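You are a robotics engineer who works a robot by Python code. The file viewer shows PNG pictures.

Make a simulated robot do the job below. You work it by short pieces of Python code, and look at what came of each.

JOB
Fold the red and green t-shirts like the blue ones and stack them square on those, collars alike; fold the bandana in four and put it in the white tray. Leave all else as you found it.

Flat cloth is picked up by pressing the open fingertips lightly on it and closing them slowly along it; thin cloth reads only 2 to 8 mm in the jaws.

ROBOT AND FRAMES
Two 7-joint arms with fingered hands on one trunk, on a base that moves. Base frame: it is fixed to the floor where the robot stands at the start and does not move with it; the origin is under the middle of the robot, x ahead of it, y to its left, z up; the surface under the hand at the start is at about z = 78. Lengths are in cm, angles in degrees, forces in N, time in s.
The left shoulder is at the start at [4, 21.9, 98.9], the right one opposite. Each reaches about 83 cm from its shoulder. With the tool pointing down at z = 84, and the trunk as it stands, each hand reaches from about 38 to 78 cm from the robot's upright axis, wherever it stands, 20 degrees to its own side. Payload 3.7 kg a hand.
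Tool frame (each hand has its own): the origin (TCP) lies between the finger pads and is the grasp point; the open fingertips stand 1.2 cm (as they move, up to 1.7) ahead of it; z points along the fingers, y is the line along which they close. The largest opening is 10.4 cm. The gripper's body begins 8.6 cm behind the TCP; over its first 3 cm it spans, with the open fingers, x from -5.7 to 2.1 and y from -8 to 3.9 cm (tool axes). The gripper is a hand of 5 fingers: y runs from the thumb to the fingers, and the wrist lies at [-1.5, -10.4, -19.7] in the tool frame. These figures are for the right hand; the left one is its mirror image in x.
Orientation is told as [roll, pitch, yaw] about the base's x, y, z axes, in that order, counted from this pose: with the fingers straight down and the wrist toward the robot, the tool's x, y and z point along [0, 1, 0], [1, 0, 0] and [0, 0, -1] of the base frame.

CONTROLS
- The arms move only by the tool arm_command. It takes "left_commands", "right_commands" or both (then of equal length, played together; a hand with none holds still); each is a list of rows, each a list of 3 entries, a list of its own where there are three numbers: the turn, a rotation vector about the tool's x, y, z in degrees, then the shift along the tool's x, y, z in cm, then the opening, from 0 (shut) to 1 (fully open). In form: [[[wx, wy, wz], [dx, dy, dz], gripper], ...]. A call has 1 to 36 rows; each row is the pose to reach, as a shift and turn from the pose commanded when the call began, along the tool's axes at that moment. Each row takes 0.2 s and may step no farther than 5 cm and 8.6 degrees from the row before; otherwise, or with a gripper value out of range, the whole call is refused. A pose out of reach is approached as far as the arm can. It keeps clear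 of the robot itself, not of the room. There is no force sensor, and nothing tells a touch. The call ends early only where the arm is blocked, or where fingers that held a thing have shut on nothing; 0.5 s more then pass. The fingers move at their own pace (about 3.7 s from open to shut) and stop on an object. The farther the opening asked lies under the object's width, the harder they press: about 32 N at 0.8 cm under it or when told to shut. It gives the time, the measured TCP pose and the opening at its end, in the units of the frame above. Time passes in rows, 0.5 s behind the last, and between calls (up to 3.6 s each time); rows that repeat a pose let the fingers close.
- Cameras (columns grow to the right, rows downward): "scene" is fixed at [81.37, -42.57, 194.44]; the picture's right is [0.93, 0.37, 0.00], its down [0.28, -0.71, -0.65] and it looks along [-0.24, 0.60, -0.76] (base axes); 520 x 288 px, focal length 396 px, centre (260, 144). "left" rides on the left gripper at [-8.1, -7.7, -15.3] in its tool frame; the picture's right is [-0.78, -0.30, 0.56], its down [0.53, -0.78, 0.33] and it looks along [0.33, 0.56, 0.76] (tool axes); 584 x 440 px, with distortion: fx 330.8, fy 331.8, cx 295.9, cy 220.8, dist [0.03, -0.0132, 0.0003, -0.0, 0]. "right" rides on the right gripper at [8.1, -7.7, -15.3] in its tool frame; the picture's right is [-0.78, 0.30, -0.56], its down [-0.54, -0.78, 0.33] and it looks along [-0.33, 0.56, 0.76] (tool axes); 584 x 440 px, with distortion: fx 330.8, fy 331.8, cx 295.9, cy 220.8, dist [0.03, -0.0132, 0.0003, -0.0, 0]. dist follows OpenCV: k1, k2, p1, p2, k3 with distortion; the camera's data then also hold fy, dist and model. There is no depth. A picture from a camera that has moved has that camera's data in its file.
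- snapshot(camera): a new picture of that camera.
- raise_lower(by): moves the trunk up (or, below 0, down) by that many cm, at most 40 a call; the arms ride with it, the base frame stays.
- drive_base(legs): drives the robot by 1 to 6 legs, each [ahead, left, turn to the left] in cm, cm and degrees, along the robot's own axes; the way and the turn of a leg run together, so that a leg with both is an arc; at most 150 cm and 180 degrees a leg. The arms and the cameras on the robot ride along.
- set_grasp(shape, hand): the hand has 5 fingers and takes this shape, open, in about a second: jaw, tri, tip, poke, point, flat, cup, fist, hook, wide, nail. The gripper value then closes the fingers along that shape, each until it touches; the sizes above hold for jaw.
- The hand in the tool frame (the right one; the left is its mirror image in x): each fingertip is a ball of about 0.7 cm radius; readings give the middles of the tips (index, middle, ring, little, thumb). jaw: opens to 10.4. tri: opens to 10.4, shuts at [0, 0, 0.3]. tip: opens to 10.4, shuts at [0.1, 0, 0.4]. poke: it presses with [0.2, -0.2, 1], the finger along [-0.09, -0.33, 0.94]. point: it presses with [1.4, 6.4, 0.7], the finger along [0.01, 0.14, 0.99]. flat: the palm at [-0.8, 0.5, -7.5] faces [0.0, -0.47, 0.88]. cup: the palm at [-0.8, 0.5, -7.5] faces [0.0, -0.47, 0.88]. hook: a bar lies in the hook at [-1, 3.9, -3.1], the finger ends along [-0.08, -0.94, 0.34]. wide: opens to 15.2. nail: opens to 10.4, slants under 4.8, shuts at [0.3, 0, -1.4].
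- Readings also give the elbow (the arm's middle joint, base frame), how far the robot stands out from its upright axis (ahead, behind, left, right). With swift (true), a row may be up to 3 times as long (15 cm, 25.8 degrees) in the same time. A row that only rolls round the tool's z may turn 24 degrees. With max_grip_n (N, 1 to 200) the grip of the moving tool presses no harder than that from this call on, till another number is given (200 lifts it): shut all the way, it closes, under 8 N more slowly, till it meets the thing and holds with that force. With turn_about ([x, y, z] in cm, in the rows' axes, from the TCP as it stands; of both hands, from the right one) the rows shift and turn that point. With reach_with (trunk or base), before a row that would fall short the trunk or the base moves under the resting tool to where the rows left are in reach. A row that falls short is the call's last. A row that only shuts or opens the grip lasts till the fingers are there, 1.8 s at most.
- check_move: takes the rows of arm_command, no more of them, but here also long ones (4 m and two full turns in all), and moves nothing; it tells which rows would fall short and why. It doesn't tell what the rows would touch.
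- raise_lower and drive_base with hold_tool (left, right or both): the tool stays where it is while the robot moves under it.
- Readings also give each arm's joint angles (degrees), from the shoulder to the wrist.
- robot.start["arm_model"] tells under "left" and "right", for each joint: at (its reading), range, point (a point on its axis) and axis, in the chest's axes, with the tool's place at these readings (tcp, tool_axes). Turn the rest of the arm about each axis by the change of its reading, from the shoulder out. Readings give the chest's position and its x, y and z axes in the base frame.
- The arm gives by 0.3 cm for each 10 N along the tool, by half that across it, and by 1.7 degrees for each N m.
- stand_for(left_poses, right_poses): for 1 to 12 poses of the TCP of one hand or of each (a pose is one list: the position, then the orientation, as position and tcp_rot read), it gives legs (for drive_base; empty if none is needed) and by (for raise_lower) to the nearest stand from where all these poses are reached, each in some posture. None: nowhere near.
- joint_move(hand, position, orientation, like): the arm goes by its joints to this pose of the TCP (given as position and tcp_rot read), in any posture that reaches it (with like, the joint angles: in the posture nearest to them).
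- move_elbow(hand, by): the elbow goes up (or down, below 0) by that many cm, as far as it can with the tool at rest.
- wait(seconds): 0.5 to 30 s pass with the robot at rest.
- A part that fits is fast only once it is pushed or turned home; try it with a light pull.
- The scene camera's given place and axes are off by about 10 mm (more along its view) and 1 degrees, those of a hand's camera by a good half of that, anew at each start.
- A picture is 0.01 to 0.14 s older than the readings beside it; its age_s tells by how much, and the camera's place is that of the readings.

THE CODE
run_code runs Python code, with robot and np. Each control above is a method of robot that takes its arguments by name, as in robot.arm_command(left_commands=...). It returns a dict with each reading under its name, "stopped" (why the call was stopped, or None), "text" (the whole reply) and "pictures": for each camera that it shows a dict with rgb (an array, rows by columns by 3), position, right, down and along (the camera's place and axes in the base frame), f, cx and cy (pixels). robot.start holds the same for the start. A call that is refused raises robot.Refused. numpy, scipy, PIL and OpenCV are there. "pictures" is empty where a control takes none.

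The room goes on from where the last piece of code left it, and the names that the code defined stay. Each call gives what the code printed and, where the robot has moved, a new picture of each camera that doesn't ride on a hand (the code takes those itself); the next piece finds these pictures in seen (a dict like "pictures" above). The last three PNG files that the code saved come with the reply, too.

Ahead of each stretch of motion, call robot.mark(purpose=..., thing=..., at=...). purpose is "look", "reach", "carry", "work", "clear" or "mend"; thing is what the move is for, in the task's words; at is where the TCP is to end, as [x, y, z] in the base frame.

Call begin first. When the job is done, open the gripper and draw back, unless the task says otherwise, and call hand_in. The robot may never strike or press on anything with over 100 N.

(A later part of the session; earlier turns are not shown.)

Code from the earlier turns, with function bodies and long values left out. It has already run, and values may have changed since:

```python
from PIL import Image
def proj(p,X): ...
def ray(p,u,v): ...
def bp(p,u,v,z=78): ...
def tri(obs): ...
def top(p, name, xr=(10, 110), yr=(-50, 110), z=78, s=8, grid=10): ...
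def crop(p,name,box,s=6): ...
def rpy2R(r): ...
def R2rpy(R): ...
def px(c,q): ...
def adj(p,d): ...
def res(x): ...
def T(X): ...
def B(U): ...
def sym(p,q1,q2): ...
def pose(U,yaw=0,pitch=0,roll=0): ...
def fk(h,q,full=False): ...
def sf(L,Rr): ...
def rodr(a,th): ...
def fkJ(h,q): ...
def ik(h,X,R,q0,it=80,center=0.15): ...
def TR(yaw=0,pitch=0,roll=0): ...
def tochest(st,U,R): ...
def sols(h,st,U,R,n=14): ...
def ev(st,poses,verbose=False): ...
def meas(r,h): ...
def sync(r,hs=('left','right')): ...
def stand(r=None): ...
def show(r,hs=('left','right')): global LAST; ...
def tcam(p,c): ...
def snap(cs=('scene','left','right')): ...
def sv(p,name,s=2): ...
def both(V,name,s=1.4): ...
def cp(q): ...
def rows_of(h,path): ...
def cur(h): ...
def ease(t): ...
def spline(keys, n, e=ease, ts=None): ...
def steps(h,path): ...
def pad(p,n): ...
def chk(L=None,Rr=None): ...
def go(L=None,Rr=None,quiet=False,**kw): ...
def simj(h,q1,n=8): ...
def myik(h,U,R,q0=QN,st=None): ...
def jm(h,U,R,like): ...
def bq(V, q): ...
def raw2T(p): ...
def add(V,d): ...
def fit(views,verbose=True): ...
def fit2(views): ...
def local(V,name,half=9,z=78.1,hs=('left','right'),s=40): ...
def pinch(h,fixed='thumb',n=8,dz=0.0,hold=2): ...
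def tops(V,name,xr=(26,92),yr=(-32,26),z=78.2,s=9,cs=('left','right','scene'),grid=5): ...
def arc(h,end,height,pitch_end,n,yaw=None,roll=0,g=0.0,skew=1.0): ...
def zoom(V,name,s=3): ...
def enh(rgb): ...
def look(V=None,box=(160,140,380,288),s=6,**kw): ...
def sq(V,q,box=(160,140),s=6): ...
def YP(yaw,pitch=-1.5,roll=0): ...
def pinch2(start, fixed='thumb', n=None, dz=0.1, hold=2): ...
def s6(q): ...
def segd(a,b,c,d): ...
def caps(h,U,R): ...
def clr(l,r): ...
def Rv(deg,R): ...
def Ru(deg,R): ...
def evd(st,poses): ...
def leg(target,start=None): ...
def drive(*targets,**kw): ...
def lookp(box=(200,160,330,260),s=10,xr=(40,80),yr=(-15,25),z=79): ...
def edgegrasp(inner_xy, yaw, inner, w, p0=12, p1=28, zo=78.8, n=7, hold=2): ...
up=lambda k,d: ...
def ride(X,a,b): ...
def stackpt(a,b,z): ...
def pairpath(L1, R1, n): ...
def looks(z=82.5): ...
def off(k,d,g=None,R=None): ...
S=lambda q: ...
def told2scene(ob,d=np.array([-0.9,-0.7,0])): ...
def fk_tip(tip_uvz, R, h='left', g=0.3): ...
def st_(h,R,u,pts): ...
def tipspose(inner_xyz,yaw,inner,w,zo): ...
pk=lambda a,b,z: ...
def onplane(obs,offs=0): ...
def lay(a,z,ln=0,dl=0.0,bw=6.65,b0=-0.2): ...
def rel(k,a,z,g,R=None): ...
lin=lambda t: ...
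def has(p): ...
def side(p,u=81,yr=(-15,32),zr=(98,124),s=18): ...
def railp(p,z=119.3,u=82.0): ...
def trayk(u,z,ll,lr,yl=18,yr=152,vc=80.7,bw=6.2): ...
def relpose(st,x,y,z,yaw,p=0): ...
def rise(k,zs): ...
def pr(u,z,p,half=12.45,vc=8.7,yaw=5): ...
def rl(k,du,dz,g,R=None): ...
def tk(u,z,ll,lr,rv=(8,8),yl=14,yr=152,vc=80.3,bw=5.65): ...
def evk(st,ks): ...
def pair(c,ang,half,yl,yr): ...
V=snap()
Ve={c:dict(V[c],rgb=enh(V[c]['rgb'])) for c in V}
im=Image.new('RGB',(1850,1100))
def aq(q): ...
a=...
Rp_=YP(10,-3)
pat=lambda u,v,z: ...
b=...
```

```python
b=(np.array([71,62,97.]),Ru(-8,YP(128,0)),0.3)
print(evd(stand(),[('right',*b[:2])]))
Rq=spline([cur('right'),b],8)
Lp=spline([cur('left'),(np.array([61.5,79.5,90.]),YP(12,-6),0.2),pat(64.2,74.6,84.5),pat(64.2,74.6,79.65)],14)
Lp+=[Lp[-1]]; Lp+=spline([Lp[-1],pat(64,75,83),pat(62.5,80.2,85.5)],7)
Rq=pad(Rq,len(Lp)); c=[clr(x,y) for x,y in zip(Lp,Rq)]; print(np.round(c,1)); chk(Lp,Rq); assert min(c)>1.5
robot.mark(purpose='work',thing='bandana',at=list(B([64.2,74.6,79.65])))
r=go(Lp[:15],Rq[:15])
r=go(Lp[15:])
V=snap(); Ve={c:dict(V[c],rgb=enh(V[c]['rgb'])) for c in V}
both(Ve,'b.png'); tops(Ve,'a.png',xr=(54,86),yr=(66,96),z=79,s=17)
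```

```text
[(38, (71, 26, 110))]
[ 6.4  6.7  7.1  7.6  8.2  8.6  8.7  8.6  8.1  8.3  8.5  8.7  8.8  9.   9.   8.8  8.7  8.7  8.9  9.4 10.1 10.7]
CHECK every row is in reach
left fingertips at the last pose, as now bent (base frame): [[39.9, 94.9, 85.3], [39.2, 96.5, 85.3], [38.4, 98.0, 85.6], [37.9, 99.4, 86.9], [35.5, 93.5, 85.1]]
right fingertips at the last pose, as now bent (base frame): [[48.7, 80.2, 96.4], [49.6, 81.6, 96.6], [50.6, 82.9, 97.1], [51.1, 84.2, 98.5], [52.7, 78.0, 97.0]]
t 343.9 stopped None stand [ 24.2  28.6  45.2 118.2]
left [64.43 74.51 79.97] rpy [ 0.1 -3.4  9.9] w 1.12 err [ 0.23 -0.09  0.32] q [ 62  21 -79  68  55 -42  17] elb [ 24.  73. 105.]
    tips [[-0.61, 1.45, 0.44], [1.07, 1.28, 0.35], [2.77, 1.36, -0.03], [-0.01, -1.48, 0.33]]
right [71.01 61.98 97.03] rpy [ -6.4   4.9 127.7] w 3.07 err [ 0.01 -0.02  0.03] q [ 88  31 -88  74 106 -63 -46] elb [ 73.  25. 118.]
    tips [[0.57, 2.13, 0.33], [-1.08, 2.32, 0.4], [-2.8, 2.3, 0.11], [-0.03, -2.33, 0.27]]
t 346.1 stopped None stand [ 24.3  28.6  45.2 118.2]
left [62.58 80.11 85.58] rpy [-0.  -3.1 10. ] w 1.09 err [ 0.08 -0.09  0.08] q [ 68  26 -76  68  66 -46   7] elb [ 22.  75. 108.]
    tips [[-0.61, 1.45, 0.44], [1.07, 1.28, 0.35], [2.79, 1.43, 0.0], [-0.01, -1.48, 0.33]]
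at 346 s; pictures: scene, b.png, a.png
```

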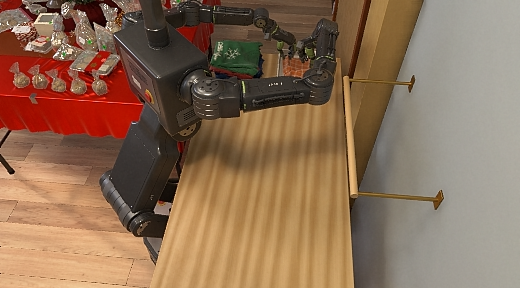

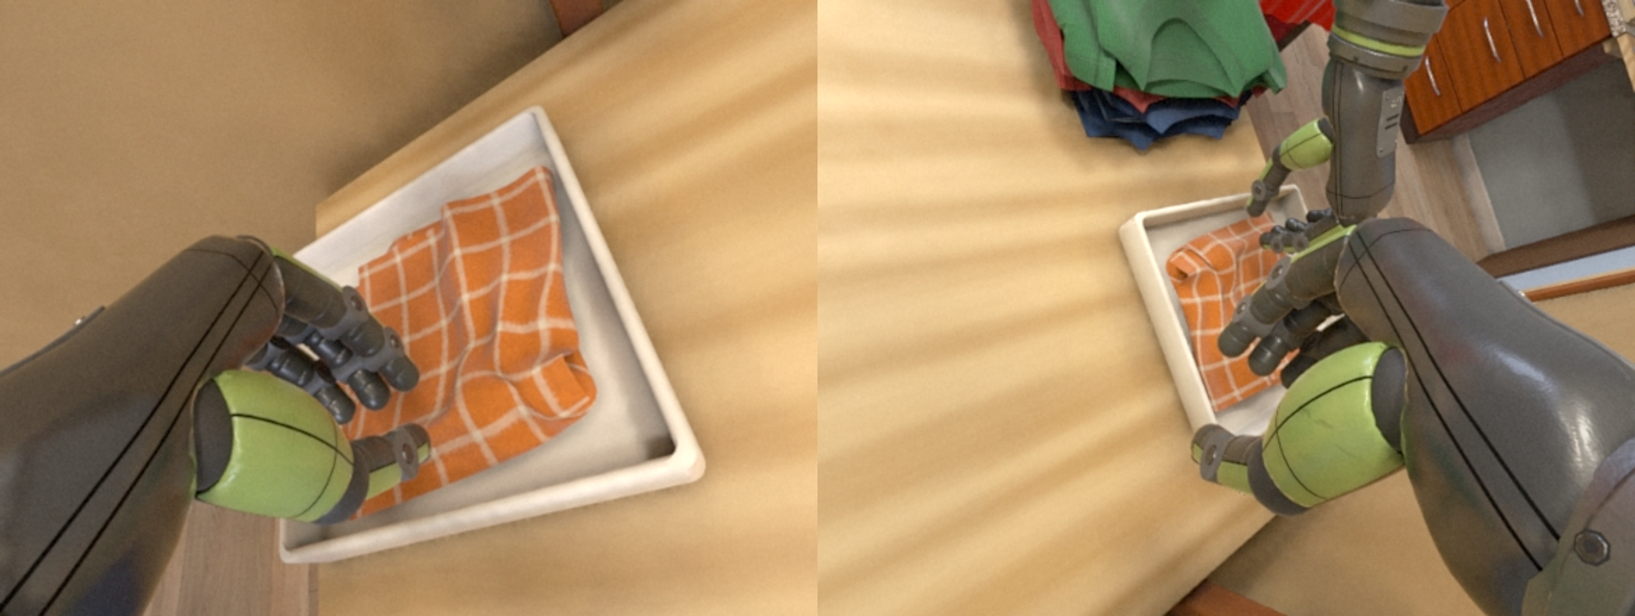

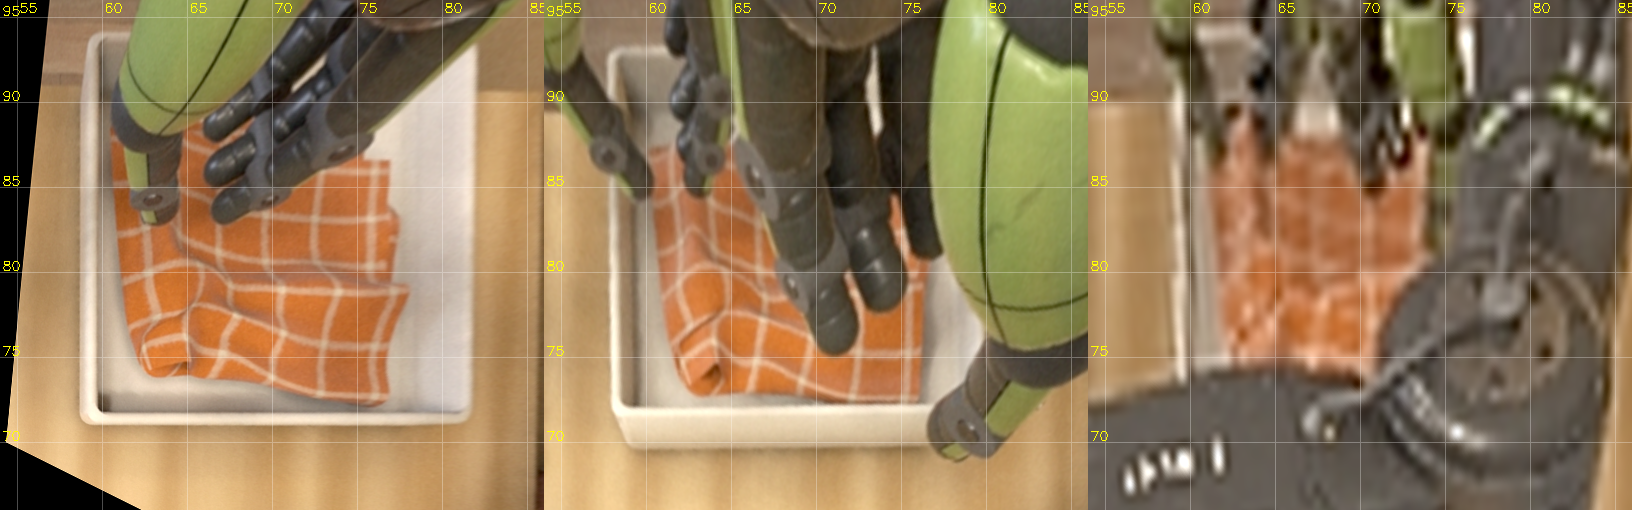

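```python
Lp=spline([cur('left'),pat(62.9,79.8,79.75)],5); Lp+=[Lp[-1]]
Lp+=spline([Lp[-1],pat(62.9,80.3,82.6),pat(62.7,82.4,83.6),pat(62.5,84.5,82.6),pat(62.4,84.9,79.7)],10); Lp+=[Lp[-1]]
Lp+=spline([Lp[-1],pat(62.4,84.7,84),(np.array([59,83,94.]),YP(14,-10),0.4)],10)
chk(Lp); print(min(clr(x,cur('right')) for x in Lp))
robot.mark(purpose='work',thing='bandana',at=list(B([62.4,84.9,79.7])))
r=go(Lp[:17])
robot.mark(purpose='clear',thing='bandana',at=list(B(Lp[-1][0])))
r=go(Lp[17:])
V=snap(); Ve={c:dict(V[c],rgb=enh(V[c]['rgb'])) for c in V}
tops(Ve,'b.png',xr=(54,86),yr=(66,96),z=79,s=17)
a=Image.fromarray(Ve['left']['rgb']).crop((320,150,520,370)).resize((1000,1100),Image.BICUBIC)
b=Image.fromarray(Ve['right']['rgb']).crop((210,120,380,320)).resize((850,1000),Image.BICUBIC)
im=Image.new('RGB',(1850,1100)); im.paste(a,(0,0)); im.paste(b,(1000,0)); im.save('a.png')
def aq(q): return (V['left'],320+(q[0]+.5)/5-.5,150+(q[1]+.5)/5-.5) if q[0]<1000 else (V['right'],210+(q[0]-1000+.5)/5-.5,120+(q[1]+.5)/5-.5)
```

```text
CHECK every row is in reach
left fingertips at the last pose, as now bent (base frame): [[35.0, 96.4, 93.9], [34.1, 97.8, 93.9], [33.2, 99.3, 94.3], [32.5, 100.6, 95.5], [32.3, 95.5, 93.5]]
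10.777272592107476
t 350.0 stopped None stand [ 24.3  28.6  45.2 118.2]
left [62.49 84.87 79.78] rpy [ 0.  -3.   9.9] w 1.18 err [ 0.09 -0.03  0.08] q [ 64  20 -73  47  77 -40 -15] elb [ 24.  73. 106.]
    tips [[-0.61, 1.45, 0.44], [1.07, 1.28, 0.35], [2.79, 1.43, 0.0], [-0.01, -1.48, 0.33]]
t 352.4 stopped None stand [ 24.2  28.7  45.2 118.2]
left [59.01 82.94 94.07] rpy [  0.1 -10.   14.1] w 3.94 err [ 0.01 -0.06  0.07] q [ 71  38 -72  83  64 -48  15] elb [ 16.  77. 110.]
    tips [[-0.68, 2.87, 0.4], [1.09, 2.76, 0.4], [2.85, 2.93, 0.09], [0.01, -2.83, 0.25]]
at 352 s; pictures: scene, b.png, a.png
```

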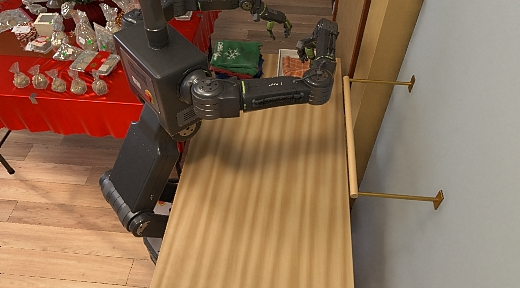

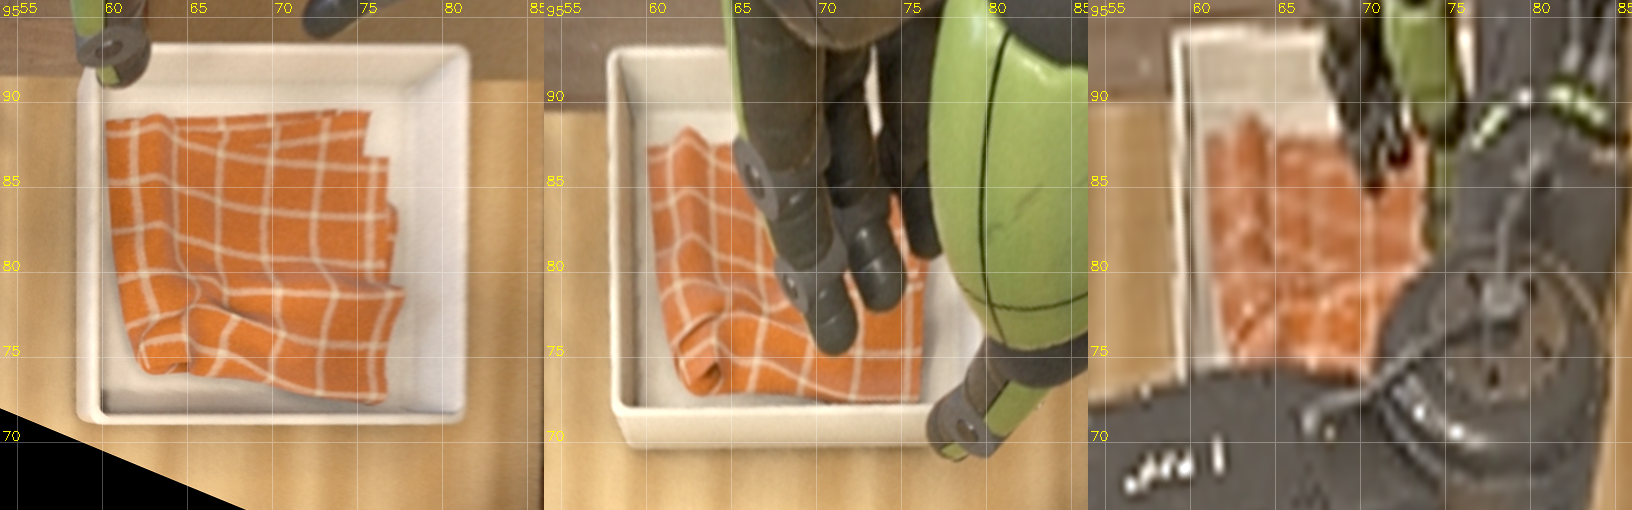

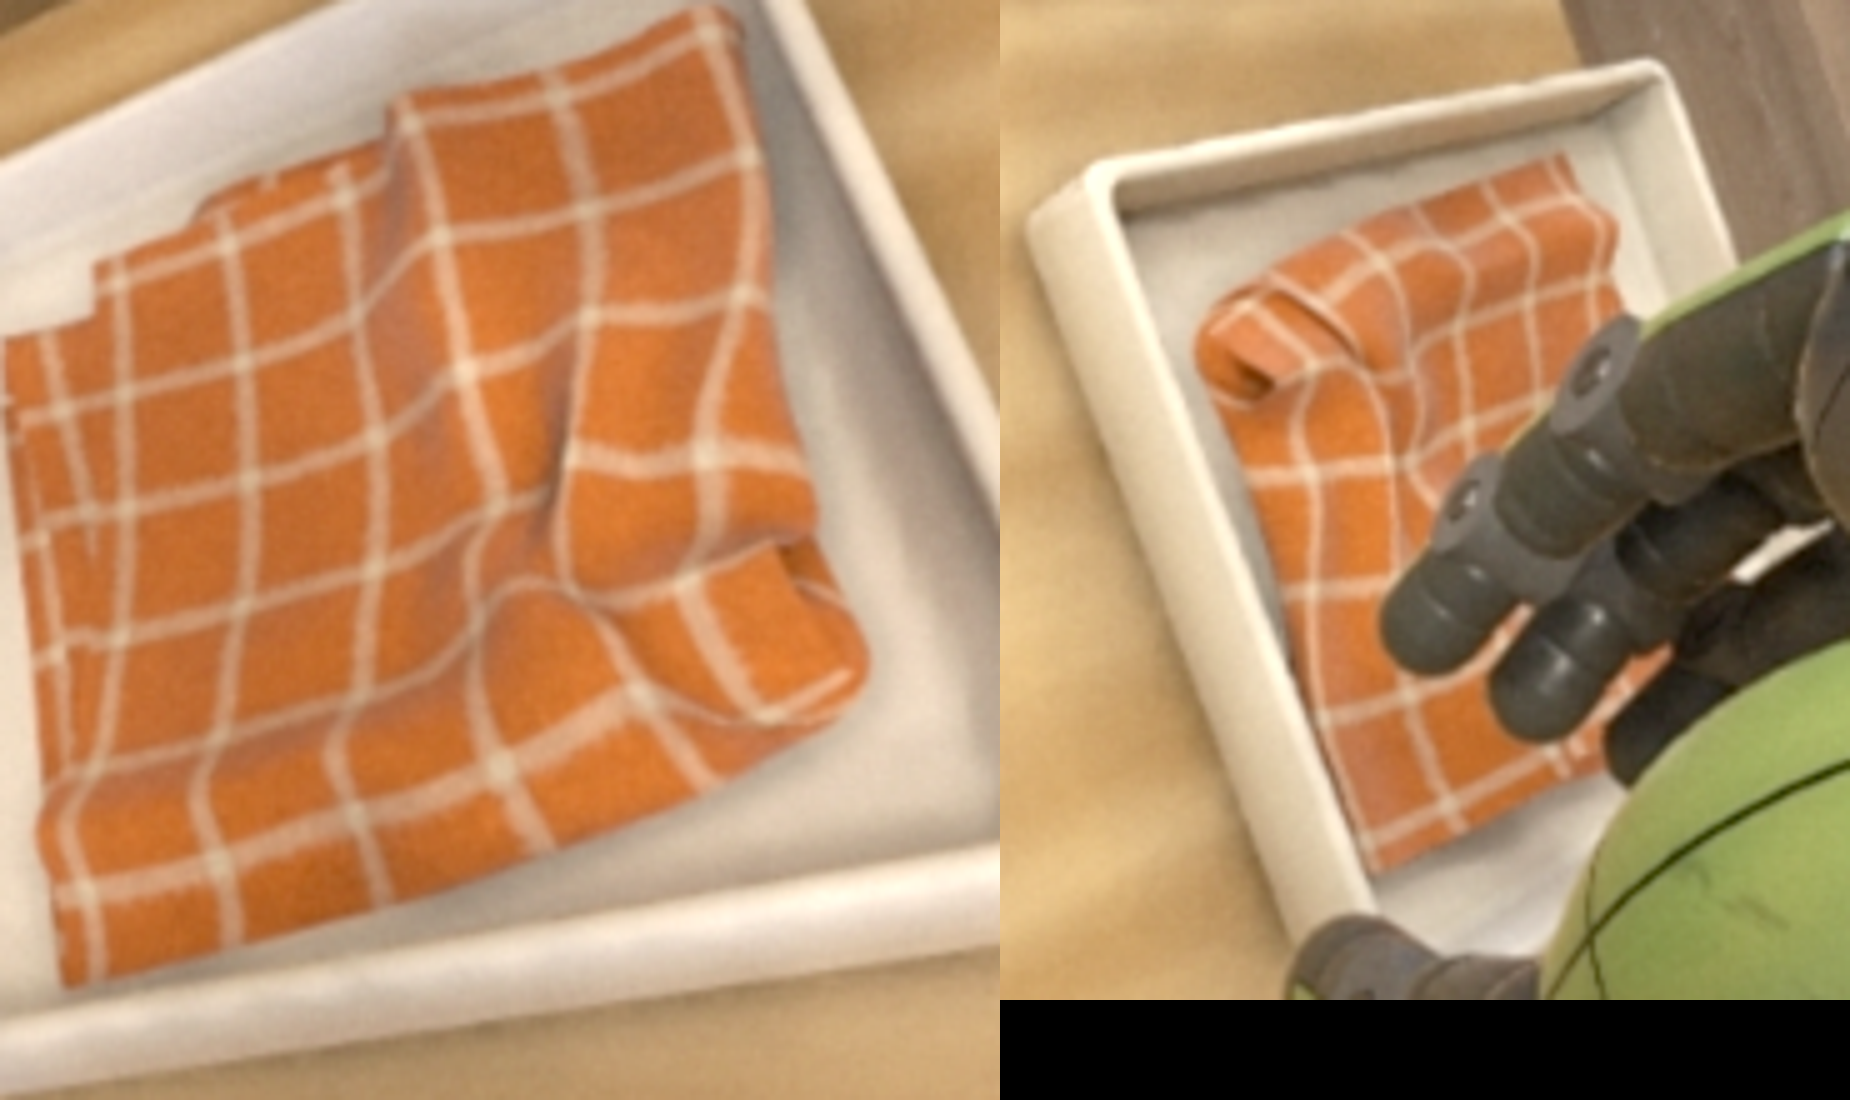

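```python
for nm,a,b in [('corner top',(688,585),(1315,365)),('bulge',(707,457),(1307,472)),('bulge2',(572,457),(1392,466)),('corner x',(765,715),(1243,308)),('fold1',(500,765),(1383,262)),('fold2',(355,812),(1443,243)),('fold3',(220,862),(1503,217)),('fold4',(80,892),(1567,198)),('flat',(240,607),(1528,305)),('flat2',(373,572),(1458,330)),('far fold',(748,158),(1327,718)),('far 2',(588,210),(1410,690)),('far edge',(560,98),(1450,812))]:
    X,e=tri([aq(a),aq(b)]); print(nm,np.round(X,1),np.round(np.abs(e).max(),1))
```

```text
corner top [64.2 75.9 79.6] 3.6
bulge [66.7 75.  79. ] 4.0
bulge2 [67.2 77.1 79.6] 2.9
corner x [62.3 75.5 78.2] 5.1
fold1 [62.1 79.6 79.2] 4.1
fold2 [62.  82.3 78.7] 4.6
fold3 [61.6 85.1 78.6] 4.8
fold4 [61.6 88.  78.6] 5.5
flat [64.7 82.4 81.5] 8.9
flat2 [64.8 80.  81.2] 9.2
far fold [72.3 72.8 79.3] 2.3
far 2 [72.6 75.6 79.1] 2.8
far edge [75.8 75.5 78.9] 1.8
at 352 s; pictures: none, as the robot has not moved
```

```python
L1=(np.array([57.5,78.5,99.]),YP(20,-8),1.0); R1=(np.array([71,60.5,100.]),Ru(-6,YP(120,0)),1.0)
Lp=spline([cur('left'),L1],11); Rq=spline([cur('right'),R1],11)
c=[clr(x,y) for x,y in zip(Lp,Rq)]; print(np.round(c,1),evd(stand(),[('left',*L1[:2]),('right',*R1[:2])]))
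END=(11,16,22)
robot.mark(purpose='clear',thing='bandana',at=list(B(ride(cur('left')[0],stand(),END))))
r=drive(END)
l0,r0=cur('left'),cur('right')
L1=(l0[0]+[-5,-4,5],YP(0,-8),1.0); R1=(r0[0]+[-6,-10,2],YP(70,-4),1.0)
Lp=spline([l0,L1],12); Rq=spline([r0,R1],12)
c=[clr(x,y) for x,y in zip(Lp,Rq)]; print(np.round(c,1),evd(stand(),[('left',*L1[:2]),('right',*R1[:2])])); chk(Lp,Rq); assert min(c)>3
robot.mark(purpose='clear',thing='bandana',at=list(B(L1[0])))
r=go(Lp,Rq)
V=snap(); Ve={c:dict(V[c],rgb=enh(V[c]['rgb'])) for c in V}
a=Image.fromarray(np.vstack([enh(robot.start['pictures']['scene']['rgb']),Ve['scene']['rgb']])); a.resize((a.width*3,a.height*3),Image.BICUBIC).save('a.png')
crop(Ve['scene'],'c.png',(195,25,340,100),11); both(Ve,'b.png')
```

```text
[15.6 15.6 15.5 15.5 15.4 15.4 15.3 15.2 15.  15.  14.9] [(47, (16, 77, 110)), (39, (72, 24, 112))]
[[-18.   -3.4 -23.2]]
t 354.6 stopped None stand [ 11.3  15.9  21.7 118.2]
left [64.8  51.92 94.05] rpy [  0.1 -10.   -9.4] w 3.97 err [  5.8  -31.08   0.05] q [ 71  38 -72  83  64 -48  14] elb [ 23.  64. 110.]
    tips [[-0.68, 2.87, 0.4], [1.09, 2.76, 0.4], [2.77, 2.92, -0.03], [0.01, -2.83, 0.25]]
right [67.5  27.98 97.04] rpy [ -6.4   4.9 104.3] w 3.07 err [ -3.5  -34.02   0.04] q [ 88  31 -88  75 106 -63 -46] elb [ 54.  -6. 118.]
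    tips [[0.57, 2.13, 0.33], [-1.08, 2.32, 0.4], [-2.8, 2.3, 0.11], [-0.03, -2.33, 0.27]]
[15.7 15.9 16.3 16.7 17.1 17.6 18.1 18.6 19.  19.4 19.8 20. ] [(41, (22, 64, 110)), (30, (49, -20, 110))]
CHECK every row is in reach
left fingertips at the last pose, as now bent (base frame): [[46.9, 63.0, 99.1], [46.4, 64.6, 99.1], [46.0, 66.3, 99.4], [45.5, 67.7, 100.7], [41.3, 62.0, 98.4]]
right fingertips at the last pose, as now bent (base frame): [[53.5, 36.7, 98.8], [55.3, 36.7, 98.8], [56.9, 36.5, 99.1], [58.4, 36.5, 100.4], [53.9, 32.2, 98.6]]
t 357.4 stopped None stand [ 11.3  15.8  21.7 118.1]
left [59.82 47.84 99.05] rpy [-0.2 -8.1  0. ] w 9.63 err [ 0.02 -0.08  0.  ] q [ 74  41 -71 102  53 -64  40] elb [ 22.  65. 112.]
    tips [[-0.57, 5.41, 0.4], [1.14, 5.85, 0.41], [2.82, 6.04, 0.03], [0.01, -5.95, 0.19]]
right [61.51 17.93 99.  ] rpy [-0.2 -4.1 69.9] w 10.37 err [ 0.02 -0.05 -0.04] q [ 91  60 -92 113  86 -48   6] elb [ 49. -21. 119.]
    tips [[0.7, 5.75, 0.28], [-1.09, 5.8, 0.39], [-2.66, 5.95, -0.04], [0.02, -5.99, 0.16]]
at 357 s; pictures: scene, a.png, c.png, b.png
```

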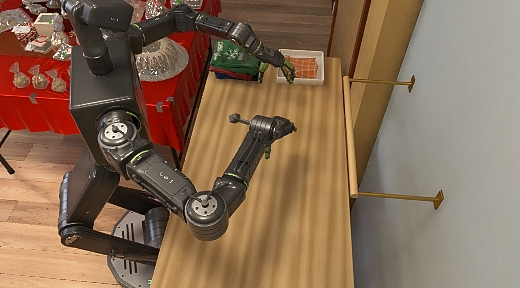

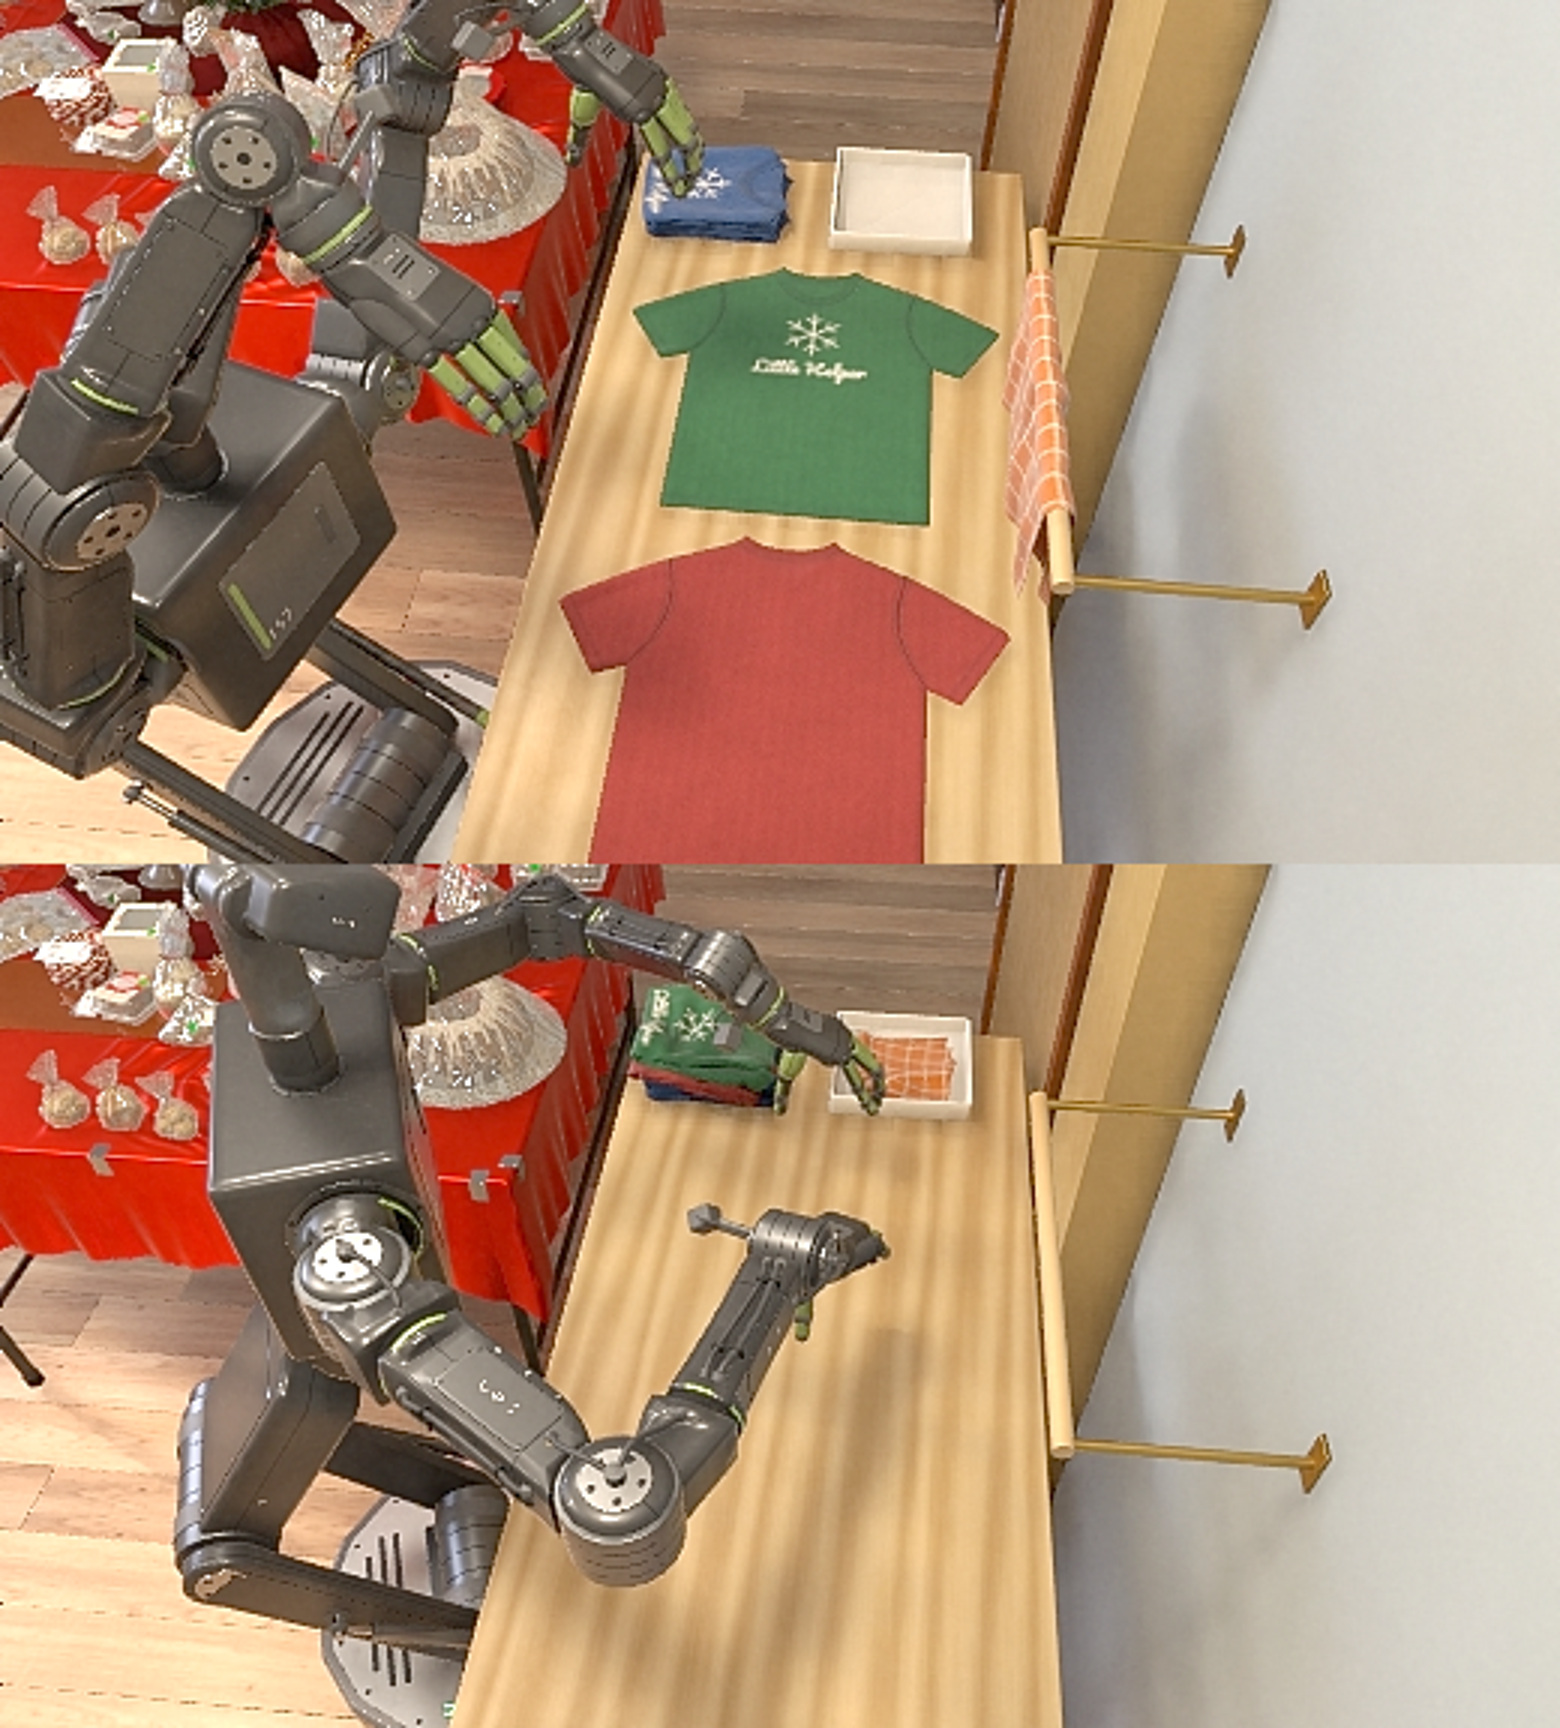

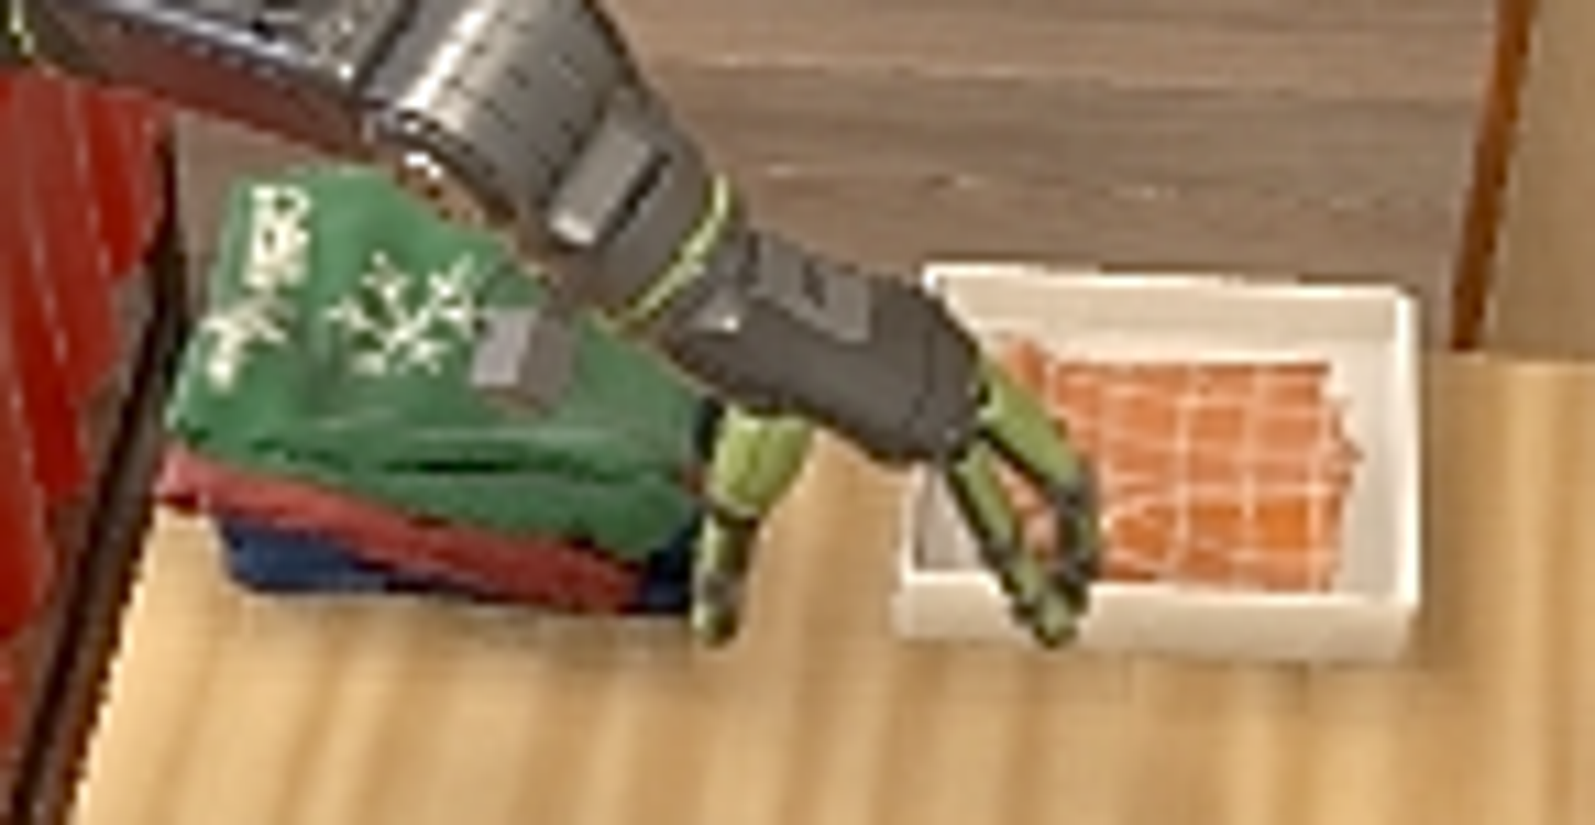

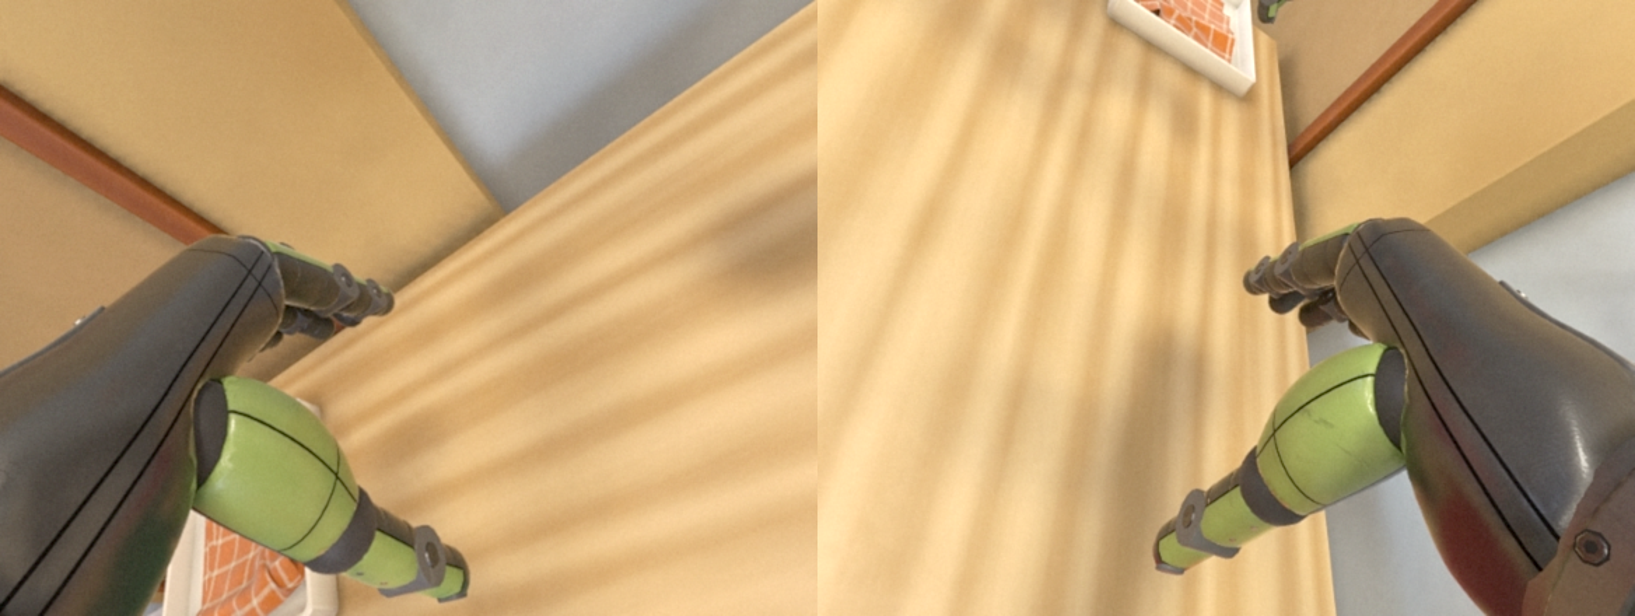

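Request:
hand_in()

```text
Handed in.
```

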